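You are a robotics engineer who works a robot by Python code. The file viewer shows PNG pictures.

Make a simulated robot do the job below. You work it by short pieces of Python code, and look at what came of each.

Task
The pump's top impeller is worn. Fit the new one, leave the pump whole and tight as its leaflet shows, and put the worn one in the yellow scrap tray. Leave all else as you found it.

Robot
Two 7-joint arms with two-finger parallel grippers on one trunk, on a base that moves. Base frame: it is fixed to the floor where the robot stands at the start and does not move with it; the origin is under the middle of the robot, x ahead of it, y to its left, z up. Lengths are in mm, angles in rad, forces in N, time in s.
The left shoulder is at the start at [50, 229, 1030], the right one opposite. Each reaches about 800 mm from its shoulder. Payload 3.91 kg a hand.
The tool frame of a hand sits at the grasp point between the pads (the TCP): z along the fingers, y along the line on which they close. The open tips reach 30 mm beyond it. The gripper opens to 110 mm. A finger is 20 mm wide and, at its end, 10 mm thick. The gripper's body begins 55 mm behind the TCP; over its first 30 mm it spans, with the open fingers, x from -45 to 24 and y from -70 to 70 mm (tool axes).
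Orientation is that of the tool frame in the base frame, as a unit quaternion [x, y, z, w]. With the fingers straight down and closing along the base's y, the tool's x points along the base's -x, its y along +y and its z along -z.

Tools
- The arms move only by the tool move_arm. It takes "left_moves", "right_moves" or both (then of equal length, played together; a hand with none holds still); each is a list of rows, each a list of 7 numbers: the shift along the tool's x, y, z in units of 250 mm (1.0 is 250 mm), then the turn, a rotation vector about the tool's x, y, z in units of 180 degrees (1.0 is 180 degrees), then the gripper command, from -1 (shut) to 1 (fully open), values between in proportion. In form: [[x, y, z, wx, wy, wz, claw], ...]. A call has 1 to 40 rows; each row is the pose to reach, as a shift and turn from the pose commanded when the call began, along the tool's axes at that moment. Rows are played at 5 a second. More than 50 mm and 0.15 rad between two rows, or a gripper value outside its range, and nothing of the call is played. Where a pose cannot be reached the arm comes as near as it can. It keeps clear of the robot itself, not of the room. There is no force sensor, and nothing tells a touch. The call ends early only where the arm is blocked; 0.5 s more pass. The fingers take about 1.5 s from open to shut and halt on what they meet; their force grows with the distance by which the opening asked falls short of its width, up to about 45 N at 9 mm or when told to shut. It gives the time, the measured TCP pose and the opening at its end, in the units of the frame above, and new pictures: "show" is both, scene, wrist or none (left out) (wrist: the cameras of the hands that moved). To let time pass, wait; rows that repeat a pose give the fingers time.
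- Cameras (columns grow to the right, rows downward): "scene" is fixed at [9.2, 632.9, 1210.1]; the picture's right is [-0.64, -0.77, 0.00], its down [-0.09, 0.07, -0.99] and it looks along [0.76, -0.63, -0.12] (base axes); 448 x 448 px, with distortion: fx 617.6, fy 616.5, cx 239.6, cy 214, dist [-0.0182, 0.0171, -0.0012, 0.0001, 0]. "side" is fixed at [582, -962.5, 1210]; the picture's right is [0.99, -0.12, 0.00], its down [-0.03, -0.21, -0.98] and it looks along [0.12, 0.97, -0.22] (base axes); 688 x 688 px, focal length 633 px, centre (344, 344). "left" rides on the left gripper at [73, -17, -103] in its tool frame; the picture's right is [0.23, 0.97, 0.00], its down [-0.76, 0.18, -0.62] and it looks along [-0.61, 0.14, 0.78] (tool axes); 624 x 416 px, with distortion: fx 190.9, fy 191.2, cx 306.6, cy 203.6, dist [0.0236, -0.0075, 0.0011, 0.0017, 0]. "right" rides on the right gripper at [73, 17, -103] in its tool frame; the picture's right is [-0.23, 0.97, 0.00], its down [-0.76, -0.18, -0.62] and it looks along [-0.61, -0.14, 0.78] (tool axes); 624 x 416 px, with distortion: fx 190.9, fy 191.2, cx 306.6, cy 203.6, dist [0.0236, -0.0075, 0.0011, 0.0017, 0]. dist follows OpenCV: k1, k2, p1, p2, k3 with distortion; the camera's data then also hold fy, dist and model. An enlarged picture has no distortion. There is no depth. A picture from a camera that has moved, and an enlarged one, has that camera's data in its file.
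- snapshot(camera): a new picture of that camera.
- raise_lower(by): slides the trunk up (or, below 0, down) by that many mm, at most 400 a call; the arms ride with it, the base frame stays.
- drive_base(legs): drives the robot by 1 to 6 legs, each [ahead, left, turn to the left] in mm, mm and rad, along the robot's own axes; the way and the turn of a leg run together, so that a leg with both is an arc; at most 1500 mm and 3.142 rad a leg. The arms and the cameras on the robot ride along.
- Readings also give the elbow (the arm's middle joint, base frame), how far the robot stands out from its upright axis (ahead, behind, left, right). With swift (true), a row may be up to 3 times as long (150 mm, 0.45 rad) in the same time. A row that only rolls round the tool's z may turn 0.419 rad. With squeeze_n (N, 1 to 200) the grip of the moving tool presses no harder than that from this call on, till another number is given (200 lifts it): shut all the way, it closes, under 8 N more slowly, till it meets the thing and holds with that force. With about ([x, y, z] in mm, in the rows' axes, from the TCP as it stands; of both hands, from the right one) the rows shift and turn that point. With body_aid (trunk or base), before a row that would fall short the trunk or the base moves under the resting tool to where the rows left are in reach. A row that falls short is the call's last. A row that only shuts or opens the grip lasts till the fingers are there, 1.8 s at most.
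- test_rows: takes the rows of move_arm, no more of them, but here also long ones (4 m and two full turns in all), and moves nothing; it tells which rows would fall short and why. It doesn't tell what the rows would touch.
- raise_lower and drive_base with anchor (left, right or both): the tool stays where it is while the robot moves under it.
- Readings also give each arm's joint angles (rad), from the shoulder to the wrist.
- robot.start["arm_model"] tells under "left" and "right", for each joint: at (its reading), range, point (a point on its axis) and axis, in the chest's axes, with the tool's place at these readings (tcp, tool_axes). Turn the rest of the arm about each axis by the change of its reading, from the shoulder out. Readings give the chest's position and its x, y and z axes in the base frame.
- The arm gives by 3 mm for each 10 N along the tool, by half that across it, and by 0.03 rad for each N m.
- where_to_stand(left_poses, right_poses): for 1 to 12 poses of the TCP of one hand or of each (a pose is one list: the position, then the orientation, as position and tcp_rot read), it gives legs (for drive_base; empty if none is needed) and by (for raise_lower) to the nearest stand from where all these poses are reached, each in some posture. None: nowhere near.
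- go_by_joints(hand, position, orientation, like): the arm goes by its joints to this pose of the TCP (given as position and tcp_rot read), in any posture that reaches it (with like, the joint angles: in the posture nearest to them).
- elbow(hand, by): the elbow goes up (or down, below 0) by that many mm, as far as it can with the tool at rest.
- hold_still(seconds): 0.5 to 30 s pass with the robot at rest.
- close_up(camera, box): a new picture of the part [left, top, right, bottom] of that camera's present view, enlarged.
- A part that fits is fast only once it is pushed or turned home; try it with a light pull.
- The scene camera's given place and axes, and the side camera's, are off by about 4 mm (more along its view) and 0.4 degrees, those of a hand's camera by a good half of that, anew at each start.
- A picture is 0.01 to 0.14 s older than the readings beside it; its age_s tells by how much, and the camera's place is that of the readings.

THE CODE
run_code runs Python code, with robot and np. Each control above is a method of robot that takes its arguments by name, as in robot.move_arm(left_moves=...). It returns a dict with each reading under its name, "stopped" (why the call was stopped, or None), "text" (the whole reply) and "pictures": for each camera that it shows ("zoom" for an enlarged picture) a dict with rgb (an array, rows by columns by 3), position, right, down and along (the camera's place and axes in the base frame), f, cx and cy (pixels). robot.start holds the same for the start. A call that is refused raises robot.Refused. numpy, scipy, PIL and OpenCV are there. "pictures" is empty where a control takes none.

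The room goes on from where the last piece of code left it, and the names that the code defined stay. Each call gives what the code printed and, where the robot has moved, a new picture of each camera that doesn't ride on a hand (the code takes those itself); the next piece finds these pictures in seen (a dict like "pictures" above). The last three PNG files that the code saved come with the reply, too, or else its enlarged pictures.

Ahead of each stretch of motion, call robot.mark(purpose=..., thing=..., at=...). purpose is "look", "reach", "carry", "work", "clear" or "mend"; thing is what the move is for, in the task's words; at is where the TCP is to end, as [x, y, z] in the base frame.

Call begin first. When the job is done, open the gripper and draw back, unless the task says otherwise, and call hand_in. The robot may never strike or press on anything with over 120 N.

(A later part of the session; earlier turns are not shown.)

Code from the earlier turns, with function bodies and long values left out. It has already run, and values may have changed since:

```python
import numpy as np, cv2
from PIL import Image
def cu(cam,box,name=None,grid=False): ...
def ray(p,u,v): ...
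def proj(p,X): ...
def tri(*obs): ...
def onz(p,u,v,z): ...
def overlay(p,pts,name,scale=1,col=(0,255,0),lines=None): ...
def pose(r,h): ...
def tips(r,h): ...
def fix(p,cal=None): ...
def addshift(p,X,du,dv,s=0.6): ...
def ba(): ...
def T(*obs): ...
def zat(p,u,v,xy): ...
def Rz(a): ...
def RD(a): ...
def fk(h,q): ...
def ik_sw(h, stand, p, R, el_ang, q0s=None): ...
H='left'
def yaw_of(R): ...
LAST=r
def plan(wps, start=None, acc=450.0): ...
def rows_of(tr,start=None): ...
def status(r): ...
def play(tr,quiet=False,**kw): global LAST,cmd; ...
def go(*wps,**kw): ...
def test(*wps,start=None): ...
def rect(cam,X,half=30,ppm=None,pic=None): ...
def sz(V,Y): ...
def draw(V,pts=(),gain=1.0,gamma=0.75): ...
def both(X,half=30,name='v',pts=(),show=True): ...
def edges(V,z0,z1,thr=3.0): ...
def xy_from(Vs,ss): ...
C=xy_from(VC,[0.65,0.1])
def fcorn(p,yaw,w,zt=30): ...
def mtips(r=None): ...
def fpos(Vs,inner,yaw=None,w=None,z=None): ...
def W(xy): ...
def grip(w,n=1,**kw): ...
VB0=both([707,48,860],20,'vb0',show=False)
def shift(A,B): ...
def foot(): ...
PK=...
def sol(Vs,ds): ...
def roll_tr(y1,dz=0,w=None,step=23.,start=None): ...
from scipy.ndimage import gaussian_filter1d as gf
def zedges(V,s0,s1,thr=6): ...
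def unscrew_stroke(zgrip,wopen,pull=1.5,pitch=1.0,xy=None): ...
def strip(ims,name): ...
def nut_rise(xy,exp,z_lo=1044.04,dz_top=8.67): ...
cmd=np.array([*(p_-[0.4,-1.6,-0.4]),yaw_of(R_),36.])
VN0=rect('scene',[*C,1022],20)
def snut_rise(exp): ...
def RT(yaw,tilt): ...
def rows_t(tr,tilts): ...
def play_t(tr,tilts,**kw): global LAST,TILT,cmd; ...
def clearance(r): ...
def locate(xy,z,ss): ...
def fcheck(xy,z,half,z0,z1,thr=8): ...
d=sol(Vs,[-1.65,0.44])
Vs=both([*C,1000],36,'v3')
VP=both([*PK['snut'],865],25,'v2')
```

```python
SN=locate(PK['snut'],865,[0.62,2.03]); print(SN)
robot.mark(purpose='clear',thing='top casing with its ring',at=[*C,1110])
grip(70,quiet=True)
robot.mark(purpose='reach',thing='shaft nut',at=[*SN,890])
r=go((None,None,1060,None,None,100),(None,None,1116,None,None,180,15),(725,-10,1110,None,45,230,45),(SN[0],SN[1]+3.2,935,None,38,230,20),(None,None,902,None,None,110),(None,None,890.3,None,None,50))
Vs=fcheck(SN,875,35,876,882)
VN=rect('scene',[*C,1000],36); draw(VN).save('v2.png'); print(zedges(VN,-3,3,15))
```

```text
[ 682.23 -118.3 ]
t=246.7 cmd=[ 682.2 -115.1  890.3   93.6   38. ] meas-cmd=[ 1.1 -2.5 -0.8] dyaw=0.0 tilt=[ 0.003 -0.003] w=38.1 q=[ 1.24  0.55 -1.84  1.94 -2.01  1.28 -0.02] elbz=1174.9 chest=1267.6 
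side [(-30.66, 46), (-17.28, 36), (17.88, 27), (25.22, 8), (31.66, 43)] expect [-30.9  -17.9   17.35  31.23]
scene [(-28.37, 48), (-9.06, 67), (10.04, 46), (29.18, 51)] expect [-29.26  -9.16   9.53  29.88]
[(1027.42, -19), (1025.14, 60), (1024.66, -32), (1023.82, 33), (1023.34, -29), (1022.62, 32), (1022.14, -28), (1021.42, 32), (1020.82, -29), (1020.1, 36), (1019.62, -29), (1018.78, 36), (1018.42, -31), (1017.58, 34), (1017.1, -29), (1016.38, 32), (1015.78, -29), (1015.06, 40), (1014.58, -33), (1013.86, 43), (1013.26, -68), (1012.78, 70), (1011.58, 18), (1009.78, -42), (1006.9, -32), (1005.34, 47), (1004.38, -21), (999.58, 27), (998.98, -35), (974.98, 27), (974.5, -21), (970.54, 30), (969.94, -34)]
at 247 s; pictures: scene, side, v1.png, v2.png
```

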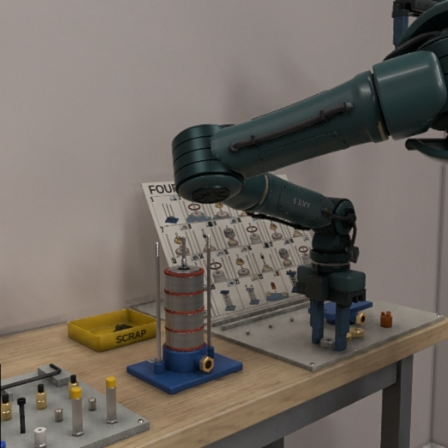

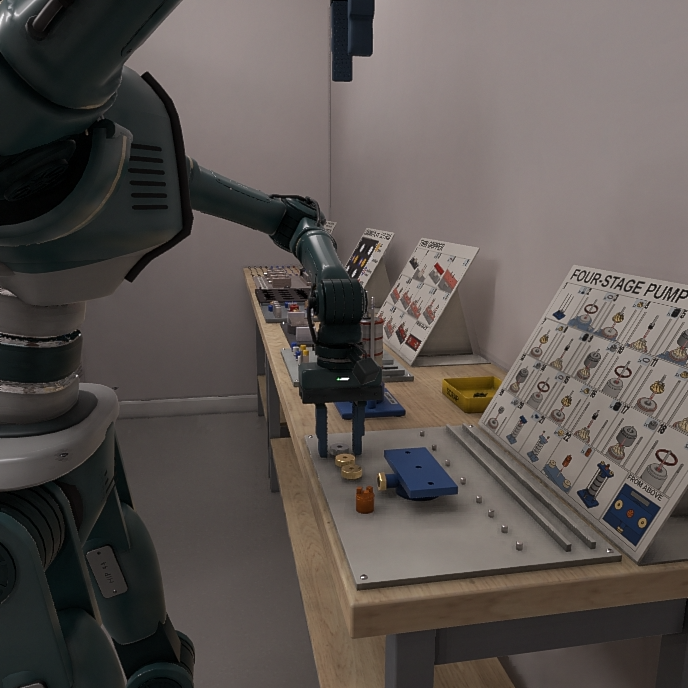

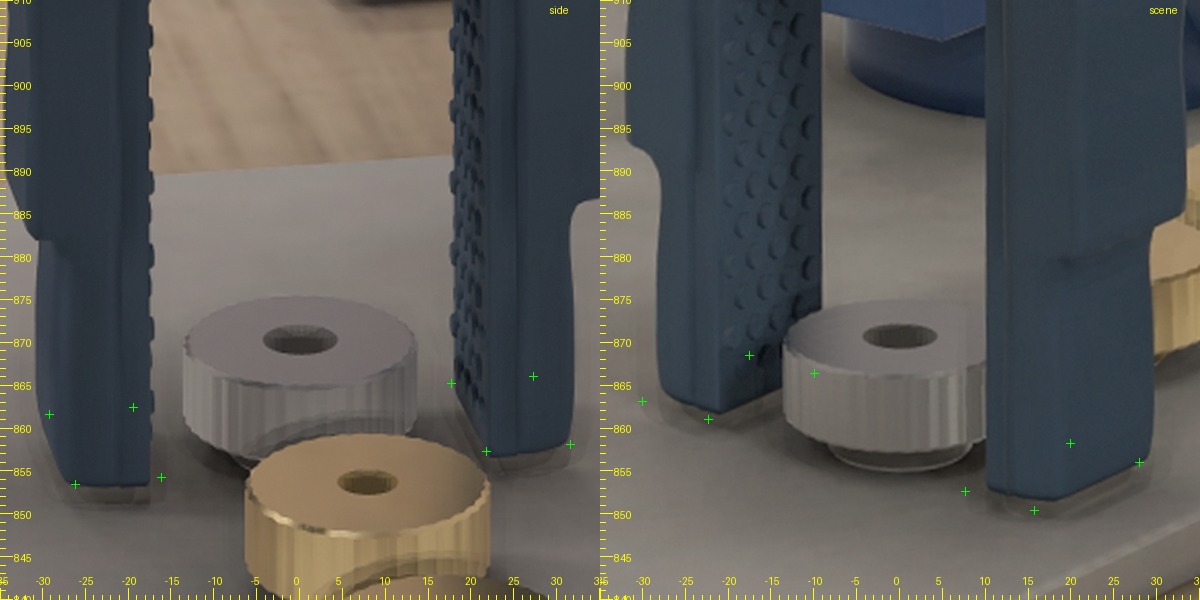

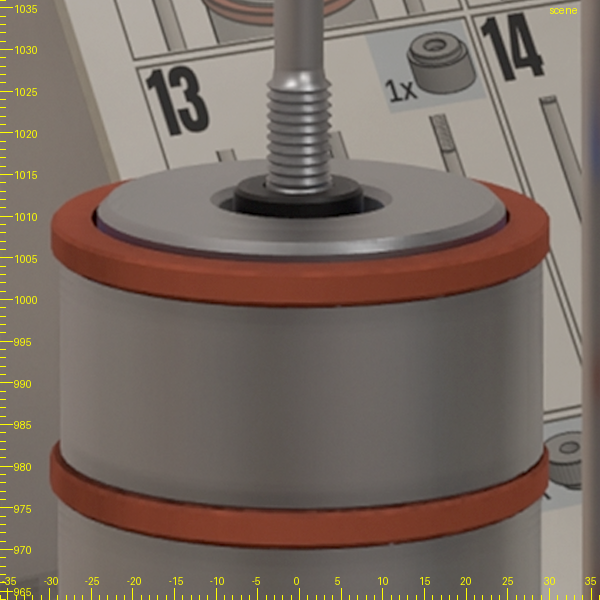

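```python
robot.mark(purpose='carry',thing='shaft nut',at=[*C,1051])
q=cmd.copy(); q[0]-=0.2; q[1]+=0.55; q2=q.copy(); q2[4]=0; play(np.array([q,q2]))
YLO,YHI=-19.4,299.6
wps=[(None,None,900,None,None,50),(None,None,945,None,None,150,20),(725,-10,1124,205,None,230,45),(757.2,123.2,1120,YHI,None,230,12),(None,None,1096.5,None,None,70)]
test(*wps)
r=go(*wps)
Vs=both([*C,1065],20,'v1')
for V in Vs: print(V['cam'],edges(V,1070,1074,6),zedges(V,-2,2,10))
```

```text
t=247.4 cmd=[ 682.  -114.6  890.3   93.6    0. ] meas-cmd=[ 0.7 -0.7 -0.6] dyaw=0.0 tilt=[ 0.003 -0.003] w=24.1 q=[ 1.24  0.56 -1.84  1.94 -2.01  1.28 -0.03] elbz=1175.7 chest=1267.6 
30 every row is in reach
t=253.9 cmd=[ 757.2  123.2 1096.5  299.6    0. ] meas-cmd=[-0.5 -2.6 -1.5] dyaw=-0.3 tilt=[0.003 0.005] w=24.0 q=[ 1.53  1.18 -1.47  1.89 -1.57  1.64  2.79] elbz=1266.7 chest=1268.0 
side [(-3.24, 14), (-2.63, 9), (-1.54, 26), (0.69, 9), (3.15, 16), (4.26, 8), (5.49, 8), (12.37, 7), (14.06, 47), (16.69, 12), (19.31, 9), (19.77, 7)] [(1079.1, 39), (1078.03, 58), (1077.03, -77), (1075.9, 53), (1075.37, -11), (1066.83, 18), (1064.9, -13), (1063.43, -14), (1060.1, 24), (1059.17, -17)]
scene [(-19.51, 6), (-16.22, 17), (-15.55, 7), (-14.24, 22), (-13.76, 26), (-13.25, 6), (-12.93, 17), (-12.12, 17), (-11.72, 18), (-8.34, 9), (-6.06, 7), (-3.83, 7), (0.9, 16), (4.91, 6), (5.5, 35), (6.84, 19)] [(1079.97, 53), (1079.5, -17), (1078.17, 63), (1076.97, -69), (1075.57, 23), (1066.9, 15), (1066.5, 20), (1065.1, -20), (1063.7, 17), (1063.3, -103), (1060.5, 46), (1059.9, 44), (1059.03, -27), (1058.57, 17)]
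at 254 s; pictures: scene, side, v1.png
```

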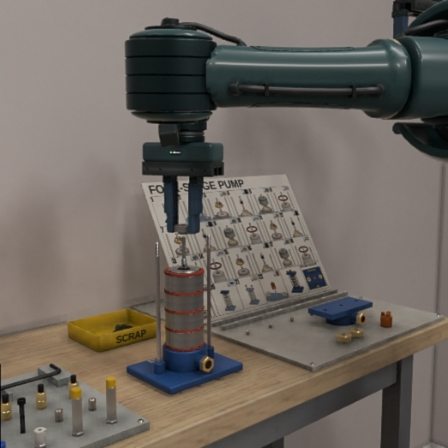

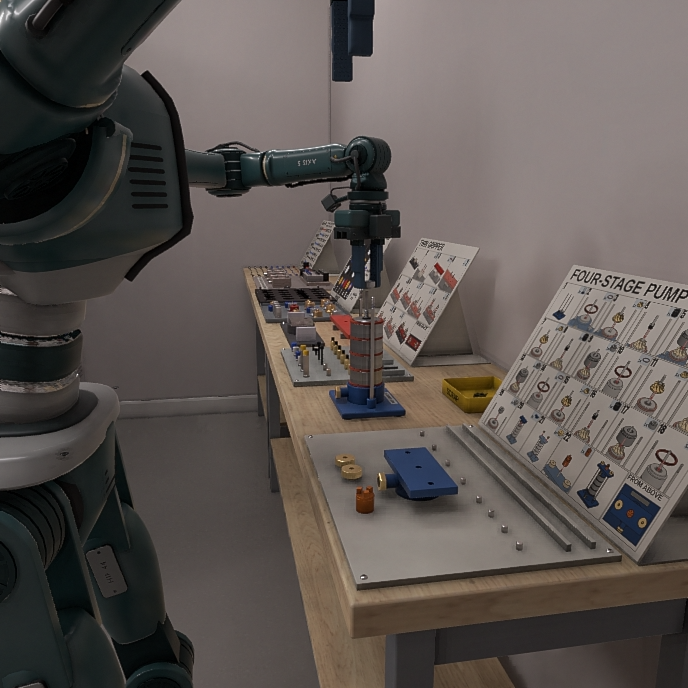

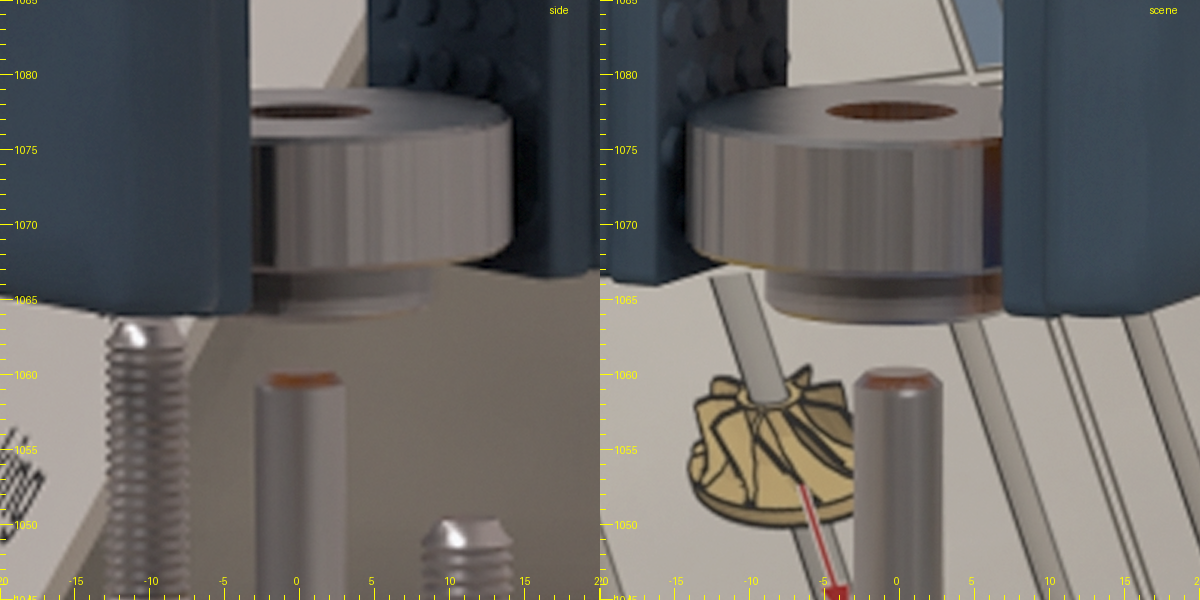

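```python
r=go((cmd[0]-0.2,cmd[1],1092,None,None,18),(None,None,1086,None,None,18),(None,None,1062,None,None,35),(None,None,1049.3,None,None,14))
Vs=both([*C,1022],20,'v1'); print(snut_rise(5)[0]); foot()
for V in Vs: print(V['cam'],edges(V,1024,1028,8))
```

```text
t=256.3 cmd=[ 757.   123.2 1049.3  299.6    0. ] meas-cmd=[ 1.3 -1.5  0.8] dyaw=-0.3 tilt=[0.003 0.001] w=24.0 q=[ 1.46  1.19 -1.53  1.89 -1.63  1.52  2.78] elbz=1258.4 chest=1271.7 
5.07
foot shift (s,z): [(0.02, -0.0, 1.0), (-0.05, -0.0, 0.999)]
side [(-3.78, 11), (-2.03, 21), (0.25, 8), (2.69, 16), (4.99, 8), (6.1, 10), (7.95, 24), (8.69, 10), (11.62, 13), (14.29, 67), (16.23, 9), (18.77, 8)]
scene [(-15.75, 14), (-14.97, 9), (-13.71, 26), (-13.29, 25), (-12.42, 15), (-11.65, 16), (-11.23, 15), (-5.71, 9), (-1.09, 14), (1.31, 14), (5.93, 36), (7.21, 19)]
at 256 s; pictures: scene, side, v1.png
```

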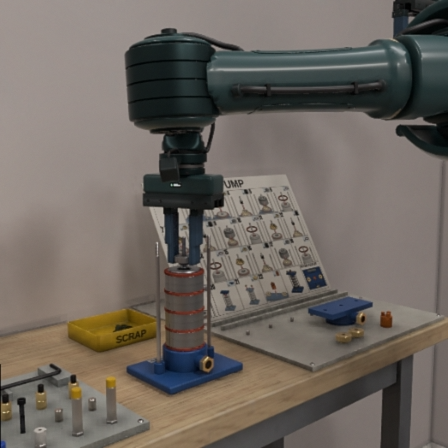

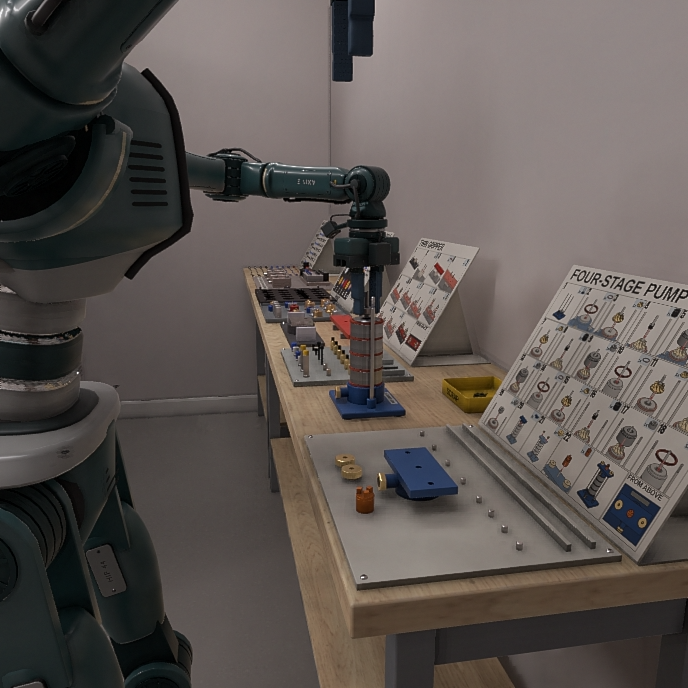

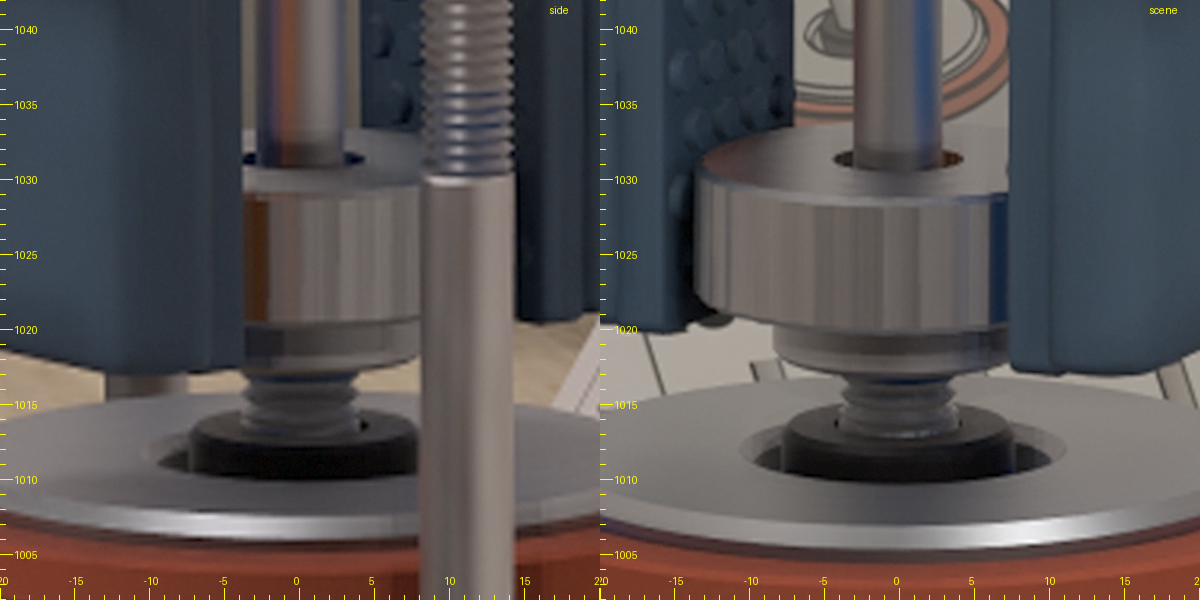

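```python
def screw_stroke(zgrip,wopen,pitch,yend=None,press=0.3):
    yend=YLO if yend is None else yend
    a=cmd.copy(); a[4]=wopen
    b=roll_tr(YHI,zgrip-a[2],start=a)
    c=b[-1].copy(); c[4]=0
    d=roll_tr(yend,-pitch*(YHI-yend)/360-press,start=c)
    return play(np.vstack([a,b,c,d]))
robot.mark(purpose='work',thing='shaft nut',at=[*C,1046])
S_=(YHI-YLO)/360
play(roll_tr(YLO,-1.25*S_))
h=snut_rise(5.0-1.25*S_)[0]; print(h)
while h is not None and h>1.25*S_+0.15 and h<4.4:
    screw_stroke(1046+h,34,1.25)
    h0=h; h=snut_rise(h0-1.25*S_)[0]; print(h)
    if h is None or abs(h0-h-1.25*S_)>0.3: break
Vs=both([*C,1020],20,'v1'); foot()
```

```text
t=259.7 cmd=[ 757.   123.2 1048.2  -19.4    0. ] meas-cmd=[ 0.4 -1.6  1.4] dyaw=-0.2 tilt=[ 0.004 -0.003] w=24.0 q=[ 1.5   1.19 -1.58  1.89 -1.62  1.51 -2.79] elbz=1257.1 chest=1268.9 
3.96
t=267.3 cmd=[ 757.   123.2 1048.6  -19.4    0. ] meas-cmd=[-0.3 -1.1  1.4] dyaw=-0.1 tilt=[ 0.002 -0.   ] w=24.0 q=[ 1.5   1.19 -1.58  1.89 -1.62  1.51 -2.79] elbz=1256.7 chest=1267.4 
2.79
t=274.9 cmd=[ 757.   123.2 1047.4  -19.4    0. ] meas-cmd=[ 1.  -0.8  0.8] dyaw=-0.3 tilt=[ 0.001 -0.004] w=23.8 q=[ 1.48  1.19 -1.56  1.89 -1.62  1.51 -2.79] elbz=1254.2 chest=1269.3 
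1.69
t=283.0 cmd=[ 757.   123.2 1046.3  -19.4    0. ] meas-cmd=[-1.1 -0.3 -0.4] dyaw=-0.2 tilt=[ 0.005 -0.005] w=23.8 q=[ 1.53  1.19 -1.62  1.89 -1.61  1.49 -2.79] elbz=1261.5 chest=1264.6 
0.59
foot shift (s,z): [(0.01, 0.01, 1.0), (-0.05, -0.01, 0.999)]
at 283 s; pictures: scene, side, v1.png
```

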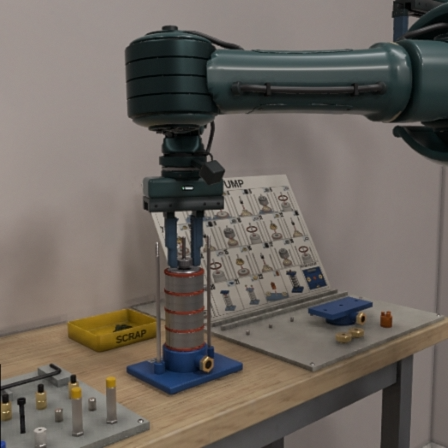

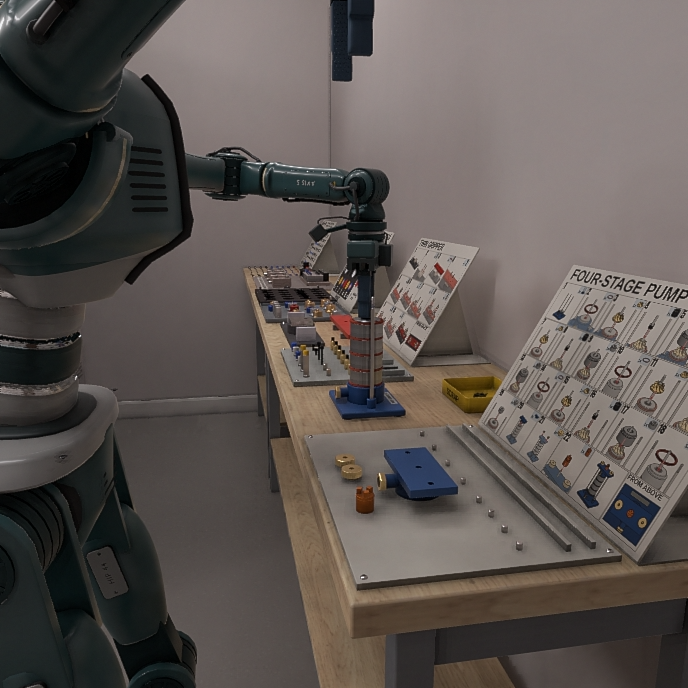

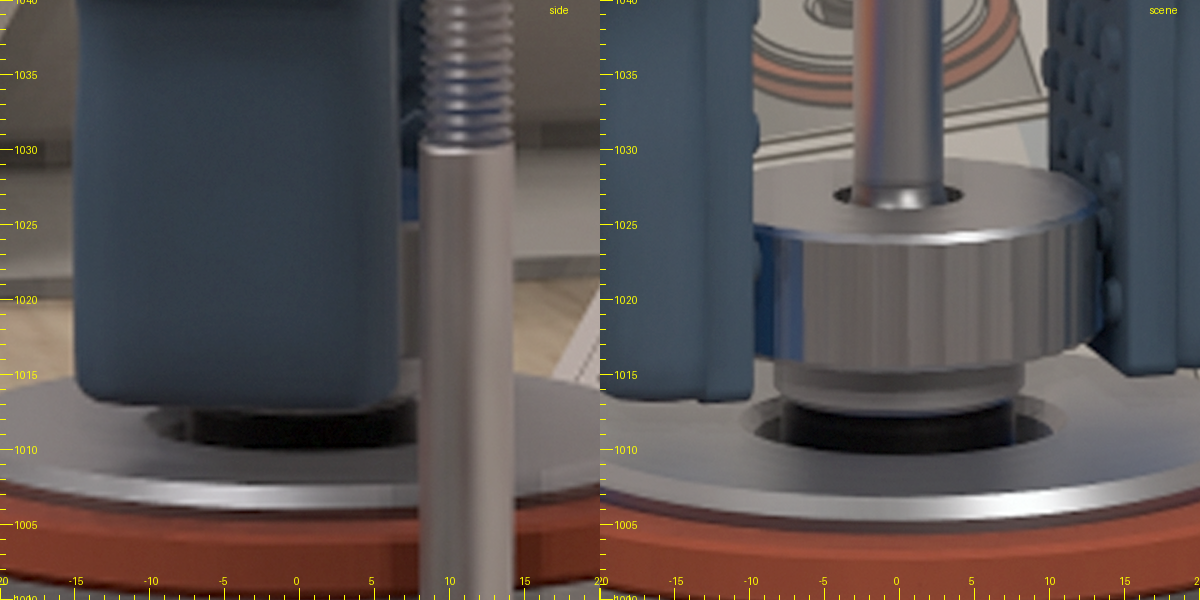

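```python
def windup(): 
    p,R=pose(LAST,H); return (yaw_of(R)-cmd[3]+180)%360-180
def footv():
    VB=both([707,48,860],20,show=False); s=[shift(A,B) for A,B in zip(VB0,VB)]; return max(abs(x) for t in s for x in t[:2])
screw_stroke(1046.6,34,1.25,yend=YHI-158)
print(snut_rise(0.05)[0])
for k in range(5):
    q=cmd.copy(); q[3]-=8; play(q)
    f=footv(); print('wind',round(windup(),2),'h',snut_rise(0)[0],'foot',f)
    if windup()>1.0 or f>0.3: break
Vs=both([*C,1020],20,'v1')
```

```text
t=289.2 cmd=[ 757.   123.2 1045.8  141.6    0. ] meas-cmd=[ 1.5 -1.1 -0.2] dyaw=-0.0 tilt=[ 0.004 -0.001] w=23.8 q=[ 1.47  1.18 -1.56  1.88 -1.63  1.5   0.02] elbz=1257.3 chest=1269.9 
0.05
t=289.7 cmd=[ 757.   123.2 1045.8  133.6    0. ] meas-cmd=[ 1.5 -1.2 -0.3] dyaw=0.2 tilt=[ 0.001 -0.003] w=23.8 q=[ 1.46  1.18 -1.55  1.88 -1.63  1.5  -0.11] elbz=1257.3 chest=1269.9 
wind 0.24 h 0.0 foot 0.05
t=290.4 cmd=[ 757.   123.2 1045.8  125.6    0. ] meas-cmd=[ 1.5 -1.2 -0.3] dyaw=-0.2 tilt=[-0.    -0.004] w=23.8 q=[ 1.46  1.18 -1.55  1.88 -1.63  1.5  -0.26] elbz=1257.3 chest=1269.9 
wind -0.22 h 0.0 foot 0.05
t=291.1 cmd=[ 757.   123.2 1045.8  117.6    0. ] meas-cmd=[ 1.4 -1.2 -0.3] dyaw=0.0 tilt=[-0.002 -0.003] w=23.8 q=[ 1.46  1.18 -1.55  1.88 -1.63  1.5  -0.4 ] elbz=1256.2 chest=1270.9 
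wind 0.04 h 0.0 foot 0.05
t=291.7 cmd=[ 757.   123.2 1045.8  109.6    0. ] meas-cmd=[ 1.3 -1.3 -0.4] dyaw=-0.1 tilt=[ 0.    -0.003] w=23.8 q=[ 1.45  1.18 -1.54  1.88 -1.64  1.51 -0.53] elbz=1256.2 chest=1271.0 
wind -0.06 h -0.06 foot 0.05
t=292.2 cmd=[ 757.   123.2 1045.8  101.6    0. ] meas-cmd=[ 1.3 -1.3 -0.4] dyaw=0.3 tilt=[0. 0.] w=23.8 q=[ 1.45  1.18 -1.54  1.88 -1.64  1.51 -0.67] elbz=1256.2 chest=1270.9 
wind 0.33 h -0.13 foot 0.05
at 292 s; pictures: scene, side, v1.png
```

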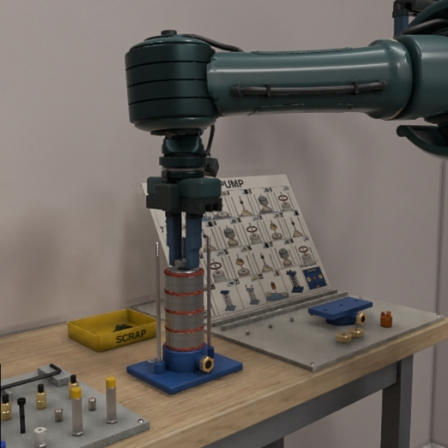

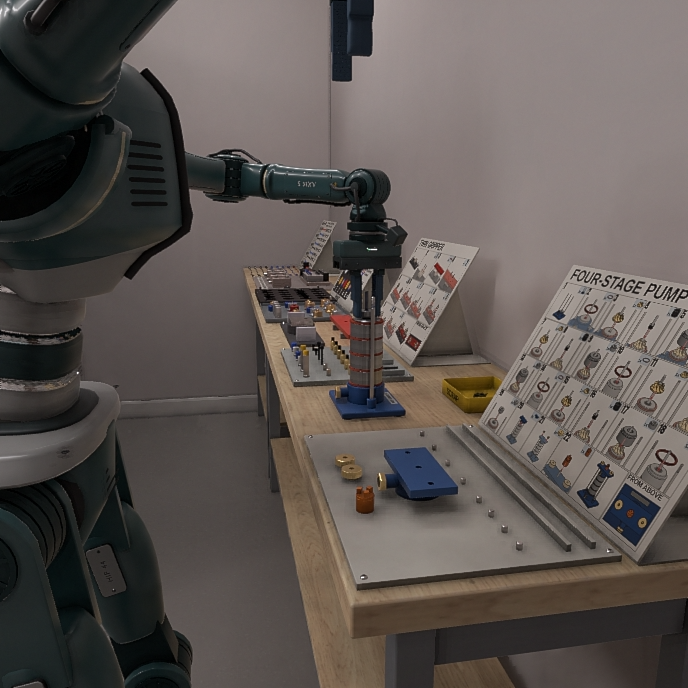

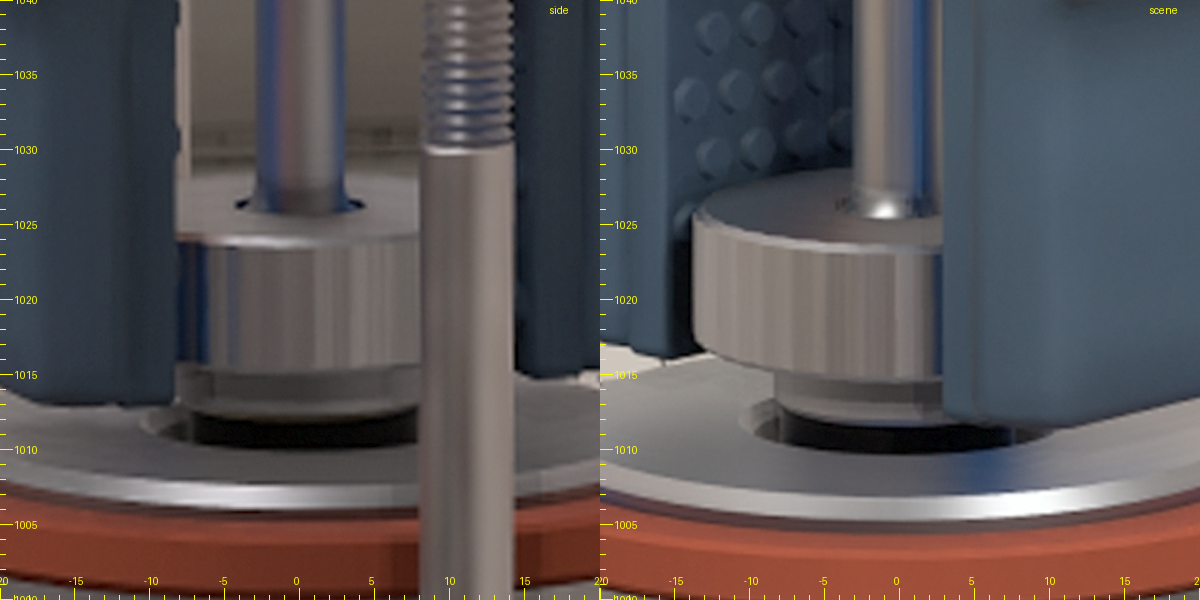

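```python
def zsub(V,s0,s1,za,zb,sign=0):
    m=(V['g']>=s0)&(V['g']<=s1); pr=V['im'][:,m].astype(float).mean((1,2)); zz=V['X'][2]-V['g']
    g1=-gf(pr,0.12*V['ppm'],order=1); g1=np.abs(g1) if sign==0 else g1*sign
    idx=np.where((zz>=za)&(zz<=zb))[0]; i=idx[np.argmax(g1[idx])]
    dd=(g1[i-1]-g1[i+1])/(2*(g1[i-1]-2*g1[i]+g1[i+1])); return round(float(zz[i]-dd/V['ppm']),3)
def sn_fine(V=None):
    V=V or rect('scene',[*C,1022],20)
    return [zsub(V,-3,2,1014,1015.2,1),zsub(V,-3,2,1022.5,1023.4,1),zsub(V,-3,2,1011.5,1012.4,1)],V
print('orig',sn_fine(VN0)[0]); a,Va=sn_fine(); print('now',a)
def sn_side():
    V=rect('side',[*C,1022],20); return [zsub(V,-3,3,1014.5,1015.6,1),zsub(V,-3,3,1023,1024,1),zsub(V,-3,3,1011.8,1012.8,1)],V
b,Vb=sn_side(); print(b)
q=cmd.copy(); q[3]-=14; play(q)
a2,Va2=sn_fine(); b2,Vb2=sn_side(); print(a2,b2,footv())
strip([draw(Vb),draw(Vb2)],'v1')
```

```text
orig [1014.593, 1023.096, 1012.045]
now [1014.575, 1023.058, 1011.664]
[1015.031, 1023.561, 1012.264]
t=292.9 cmd=[ 757.   123.2 1045.8   87.6    0. ] meas-cmd=[ 1.1 -1.3 -0.4] dyaw=0.1 tilt=[-0.    -0.003] w=23.8 q=[ 1.54  1.18 -1.62  1.88 -1.61  1.5  -0.92] elbz=1257.8 chest=1264.1 
[1014.56, 1023.051, 1011.567] [1015.023, 1023.521, 1012.261] 0.05
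at 293 s; pictures: scene, side, v1.png
```

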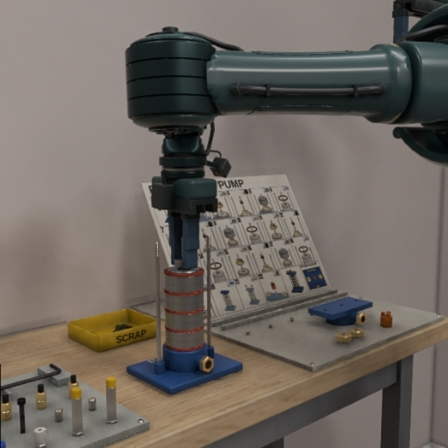

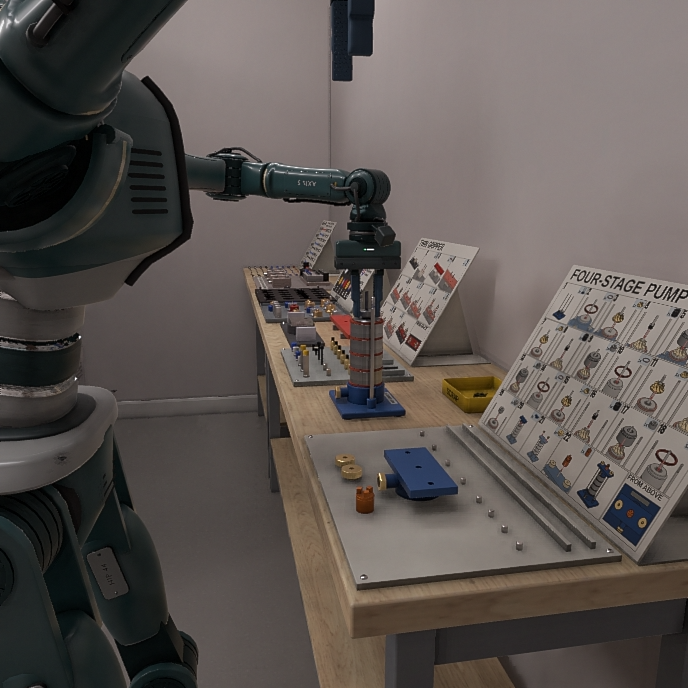

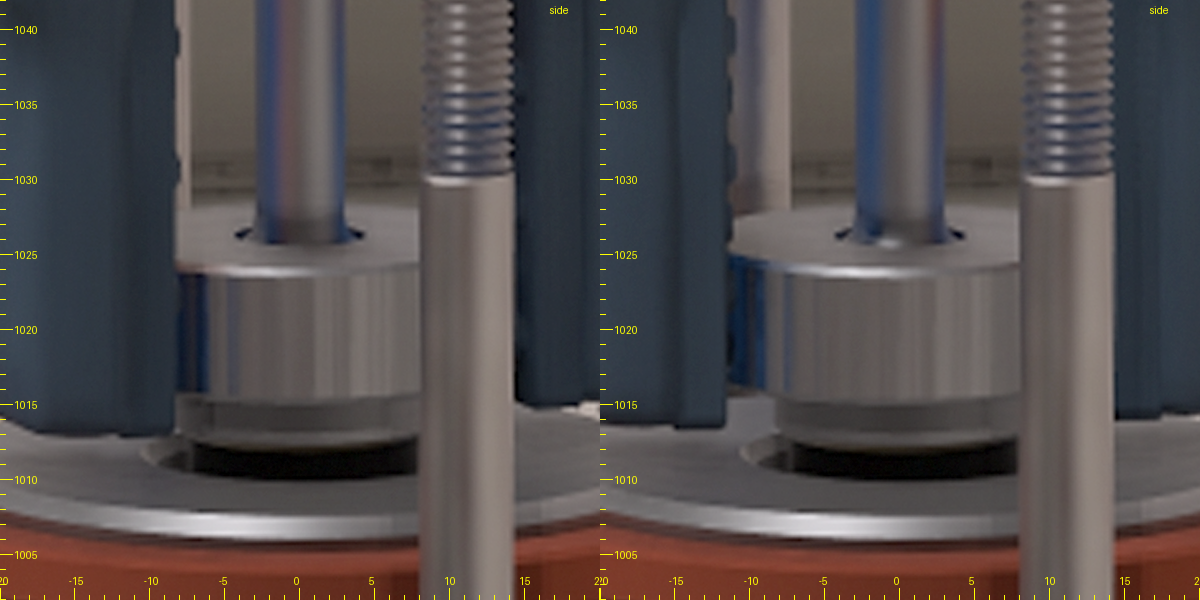

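```python
def stripes(V,za,zb,s0=-5,s1=7):
    zz=V['X'][2]-V['g']; m=(zz>=za)&(zz<=zb); pr=V['im'][m].astype(float).mean((0,2)); pr=pr-gf(pr,0.8*V['ppm'])
    k=(V['g']>=s0)&(V['g']<=s1); return pr,k
def stripe_shift(A,B,za,zb):
    a,k=stripes(A,za,zb); b,_=stripes(B,za,zb); idx=np.where(k)[0]
    cs=[np.corrcoef(a[idx],b[idx+d])[0,1] for d in range(-15,16)]; i=int(np.argmax(cs)); return round((i-15)/A['ppm'],2),round(cs[i],2)
print(stripe_shift(Vb,Vb2,1017,1022))
q=cmd.copy(); q[3]-=19; play(q)
b3,Vb3=sn_side(); print(b2,b3,stripe_shift(Vb2,Vb3,1017,1022),footv())
strip([draw(Vb2),draw(Vb3)],'v1')
VP=both([*PK['cover'],889.7],70,'v2')
```

```text
(-1.0, np.float64(0.72))
t=293.5 cmd=[ 757.   123.2 1045.8   68.6    0. ] meas-cmd=[ 1.  -1.3 -0.5] dyaw=0.4 tilt=[-0.001 -0.006] w=23.8 q=[ 1.53  1.18 -1.61  1.89 -1.61  1.5  -1.24] elbz=1257.2 chest=1264.2 
[1015.023, 1023.521, 1012.261] [1015.048, 1023.434, 1012.237] (0.27, np.float64(0.72)) 0.05
at 293 s; pictures: scene, side, v1.png, v2.png
```

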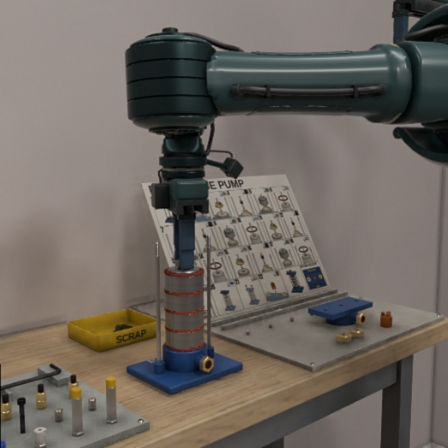

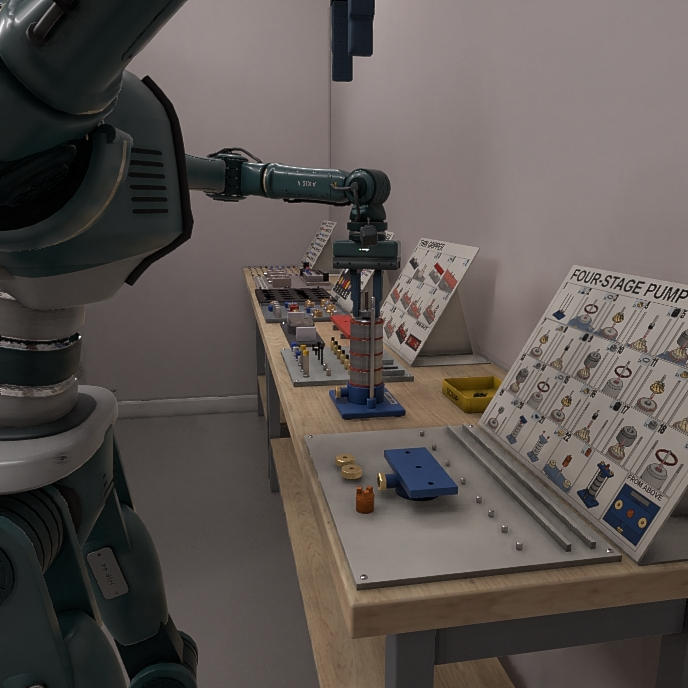

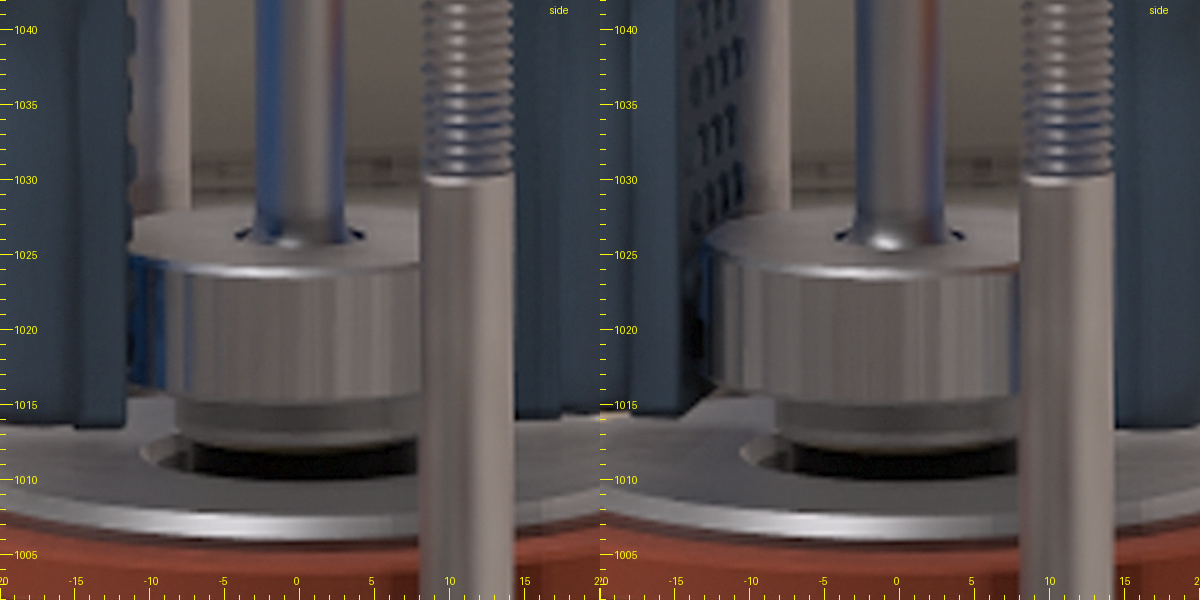

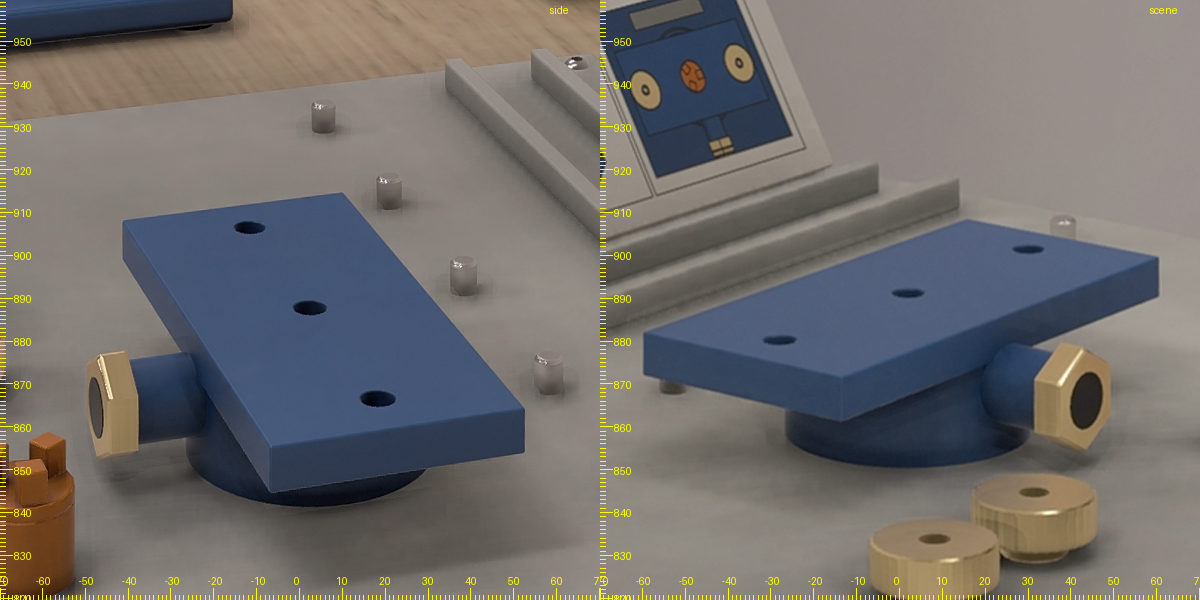

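```python
import os,glob
import matplotlib
```

```text
Traceback (most recent call last):
  File "code70", line 3, in <module>
    import matplotlib
ModuleNotFoundError: No module named 'matplotlib'
at 293 s; pictures: none, as the robot has not moved
```

```python
import os,glob
rowsI=[]
for V in (Vb,Vb2,Vb3):
    zz=V['X'][2]-V['g']; m=(zz>=1016.5)&(zz<=1022.5); k=(V['g']>-8)&(V['g']<8)
    pr=V['im'][m][:,k].astype(float).mean((0,2)); pr=np.clip(128+(pr-np.median(pr))*7,0,255)
    rowsI.append(np.tile(pr,(30,1))); print(edges(V,1016.5,1022.5,1.5))
Image.fromarray(np.vstack(rowsI).astype(np.uint8)).resize((960,360)).save('v1.png')
print(sorted(os.listdir('.'))[:20],len(os.listdir('.')))
```

```text
[(-17.64, 2), (-17.24, 2), (-16.79, 1), (-12.56, 3), (-11.63, 2), (-10.19, 1), (-8.17, 9), (-7.49, 4), (-6.93, 6), (-6.15, 17), (-5.45, 6), (-4.86, 8), (-3.95, 5), (-2.62, 2), (-1.59, 2), (-1.1, 4), (-0.18, 2), (1.0, 13), (2.16, 7), (2.79, 2), (3.39, 11), (4.46, 6), (4.88, 3), (5.3, 4), (5.68, 4), (6.12, 5), (7.62, 2), (8.01, 25), (8.46, 11), (9.38, 3), (10.08, 4), (10.71, 1), (11.63, 13), (13.41, 3), (13.76, 6), (14.21, 79), (14.89, 3), (15.67, 5), (18.51, 1), (19.18, 2), (19.61, 1)]
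[(-16.28, 2), (-15.76, 3), (-14.39, 4), (-11.62, 15), (-11.03, 6), (-10.12, 6), (-9.6, 9), (-8.94, 16), (-7.78, 10), (-7.02, 6), (-5.77, 4), (-5.32, 2), (-4.83, 1), (-4.06, 2), (-2.22, 1), (-1.37, 2), (-1.01, 1), (-0.01, 5), (0.66, 1), (0.98, 2), (1.38, 5), (2.39, 10), (3.45, 4), (4.23, 1), (4.79, 6), (5.37, 4), (6.04, 8), (7.59, 2), (8.01, 18), (8.47, 9), (9.41, 3), (10.07, 4), (10.7, 2), (11.63, 13), (13.43, 3), (13.77, 4), (14.21, 64), (15.58, 1), (16.12, 2), (17.4, 4)]
[(-19.64, 2), (-18.47, 6), (-17.78, 8), (-14.72, 16), (-13.18, 7), (-12.8, 3), (-12.43, 11), (-11.67, 21), (-10.91, 7), (-10.4, 17), (-9.24, 9), (-8.62, 4), (-7.52, 3), (-6.63, 5), (-5.43, 2), (-4.55, 4), (-2.56, 1), (-2.21, 2), (-1.06, 2), (0.31, 7), (0.93, 2), (1.26, 4), (1.63, 7), (2.73, 11), (3.74, 5), (4.23, 3), (5.0, 2), (5.49, 7), (5.97, 2), (6.3, 4), (7.24, 15), (8.05, 14), (8.64, 6), (9.37, 3), (10.1, 4), (10.7, 2), (11.62, 13), (13.13, 2), (13.45, 2), (13.77, 5), (14.2, 61), (15.18, 2), (16.12, 3), (16.78, 1)]
['.link', '.mark', '.new', '.shown', 'a.png', 'b.png', 'c.png', 'c1.png', 'c2.png', 'c3.png', 'c4.png', 'c5.png', 'c6.png', 'c7.png', 'left.png', 'now.json', 'o1.png', 'o2.png', 'o3.png', 'pics'] 34
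at 293 s; pictures: v1.png
```

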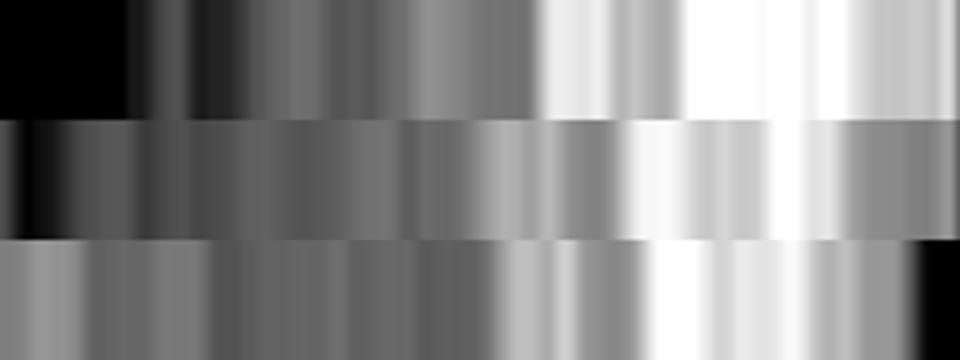

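```python
def rimfit(V,xy,R,zc,s0,s1,sign=0,win=0.55):
    """height of a horizontal circle (radius R) whose front edge shows near zc"""
    th=np.linspace(-80,80,321); n=V['n']; e=V['e']
    pts=np.array([[*(np.array(xy)+R*(-np.cos(np.radians(t))*n[:2]+np.sin(np.radians(t))*e[:2])),zc] for t in th])
    c=sz(V,pts); k=(V['g']>=s0)&(V['g']<=s1); ss=V['g'][k]; zz0=np.interp(ss,c[:,0],c[:,1])
    dz=np.arange(-1.2,1.2,0.02); im=V['im'].astype(np.float32).mean(2)
    U=np.tile((ss+V['half'])*V['ppm']-.5,(len(dz),1)).astype(np.float32)
    Vv=((V['X'][2]+V['half']-(zz0[None]+dz[:,None]))*V['ppm']-.5).astype(np.float32)
    pr=cv2.remap(im,U,Vv,cv2.INTER_LINEAR).mean(1); g=gf(pr,5,order=1); g=np.abs(g) if sign==0 else g*sign
    m=np.abs(dz)<win; i=np.where(m)[0][np.argmax(g[m])]; w=np.clip(g-0.5*g[i],0,None)*(np.abs(dz-dz[i])<0.35)
    return round(zc+float((w*dz).sum()/w.sum()),3)
for nme,V in (('orig',VN0),('101.6',Va),('87.6',Va2)):
    print(nme,rimfit(V,C,13.6,1017.4,-10,-1,1),rimfit(V,C,13.6,1025.7,-10,-1,1),rimfit(V,C,8.3,1013.5,-6,-1,1))
for nme,V in (('101.6',Vb),('87.6',Vb2),('68.6',Vb3)):
    print(nme,rimfit(V,C,13.6,1017.4,-7,7.5,1),rimfit(V,C,13.6,1025.7,-7,7.5,1),rimfit(V,C,8.3,1013.6,-6,6,1),rimfit(V,C,4.3,1026.3,-4,-3,0))
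for k in range(3):
    V=rect('side',[*C,1022+0.37*k],20+3.3*k); print('repeat',rimfit(V,C,13.6,1017.4,-7,7.5,1),rimfit(V,C,13.6,1025.7,-7,7.5,1),rimfit(V,C,8.3,1013.6,-6,6,1))
```

```text
orig 1017.497 1025.865 1013.797
101.6 1017.814 1025.828 1013.506
87.6 1017.762 1025.785 1013.436
101.6 1017.602 1025.855 1013.716 1026.402
87.6 1017.56 1025.812 1013.688 1026.382
68.6 1017.525 1025.738 1013.608 1026.335
repeat 1017.522 1025.738 1013.597
repeat 1017.6 1025.736 1013.523
repeat 1017.455 1025.746 1013.605
at 293 s; pictures: 402_zoom.png, 403_zoom.png, 404_zoom.png
```

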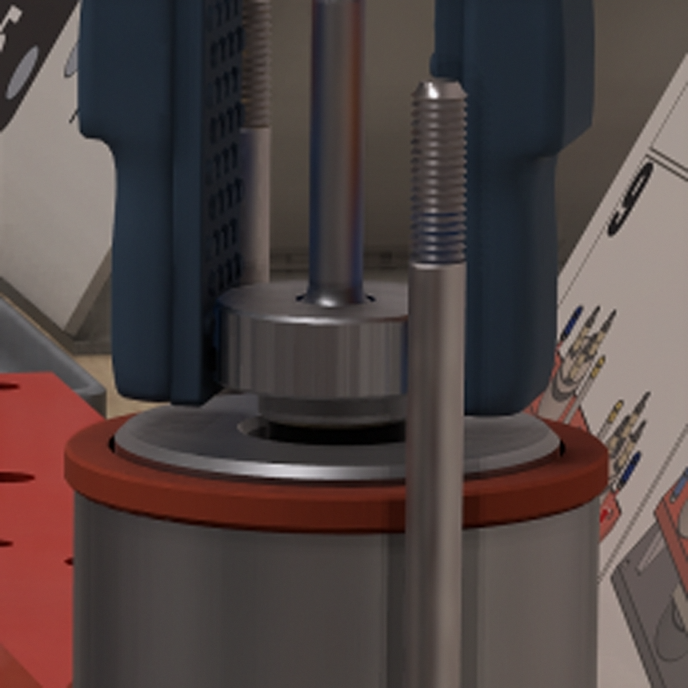

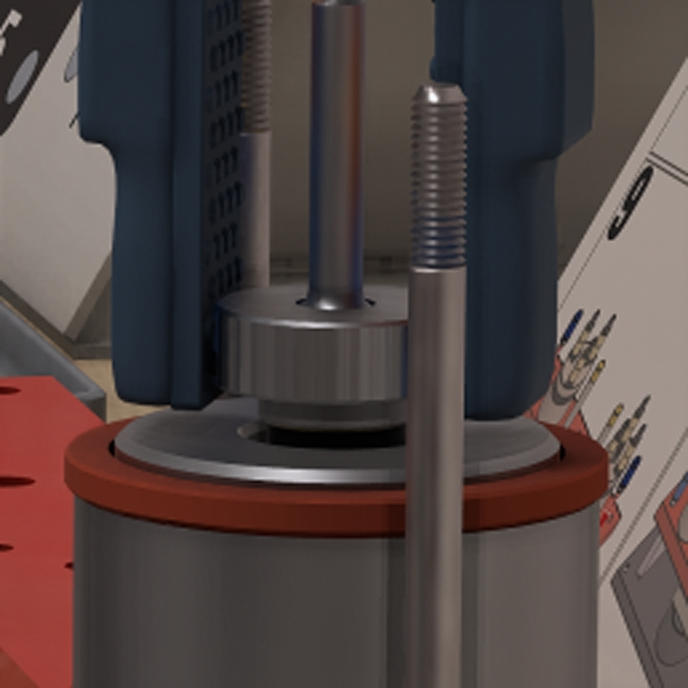

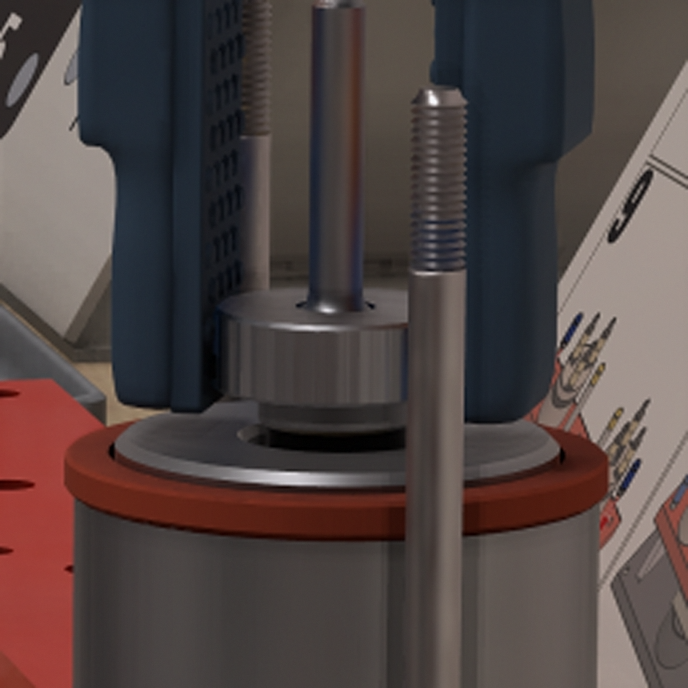

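```python
def sn_top():
    V=rect('side',[*C,1022],20); return rimfit(V,C,13.6,1025.6,-6,4,1),V
hp,Vp=sn_top(); print(hp)
for k in range(4):
    q=cmd.copy(); q[3]-=13; play(q)
    hh,V=sn_top(); f=footv(); print('wind',round(windup(),2),'top',hh,'drop',round(hp-hh,3),'stripes',stripe_shift(Vp,V,1017,1022),'foot',f)
    strip([draw(Vp),draw(V)],'v1')
    stop=windup()>1.0 or f>0.3 or hp-hh<0.015
    hp,Vp=hh,V
    if stop or cmd[3]<35: break
```

```text
1025.744
t=294.0 cmd=[ 757.   123.2 1045.8   55.6    0. ] meas-cmd=[-0.8 -2.5  0.5] dyaw=0.3 tilt=[ 0.003 -0.001] w=23.8 q=[ 1.52  1.19 -1.61  1.89 -1.61  1.5  -1.47] elbz=1258.2 chest=1264.3 
wind 0.35 top 1025.687 drop 0.057 stripes (-0.73, np.float64(0.4)) foot 0.05
t=294.5 cmd=[ 757.   123.2 1045.8   42.6    0. ] meas-cmd=[-0.9 -2.4  0.4] dyaw=0.3 tilt=[ 0.001 -0.002] w=23.8 q=[ 1.52  1.19 -1.6   1.89 -1.61  1.5  -1.7 ] elbz=1255.7 chest=1264.3 
wind 0.32 top 1025.643 drop 0.044 stripes (0.73, np.float64(0.38)) foot 0.05
t=295.0 cmd=[ 757.   123.2 1045.8   29.6    0. ] meas-cmd=[-0.9 -2.3  0.4] dyaw=0.4 tilt=[ 0.001 -0.002] w=23.8 q=[ 1.52  1.19 -1.61  1.89 -1.62  1.49 -1.92] elbz=1260.3 chest=1268.4 
wind 0.42 top 1025.614 drop 0.029 stripes (-0.2, np.float64(0.08)) foot 0.05
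at 295 s; pictures: scene, side, v1.png
```

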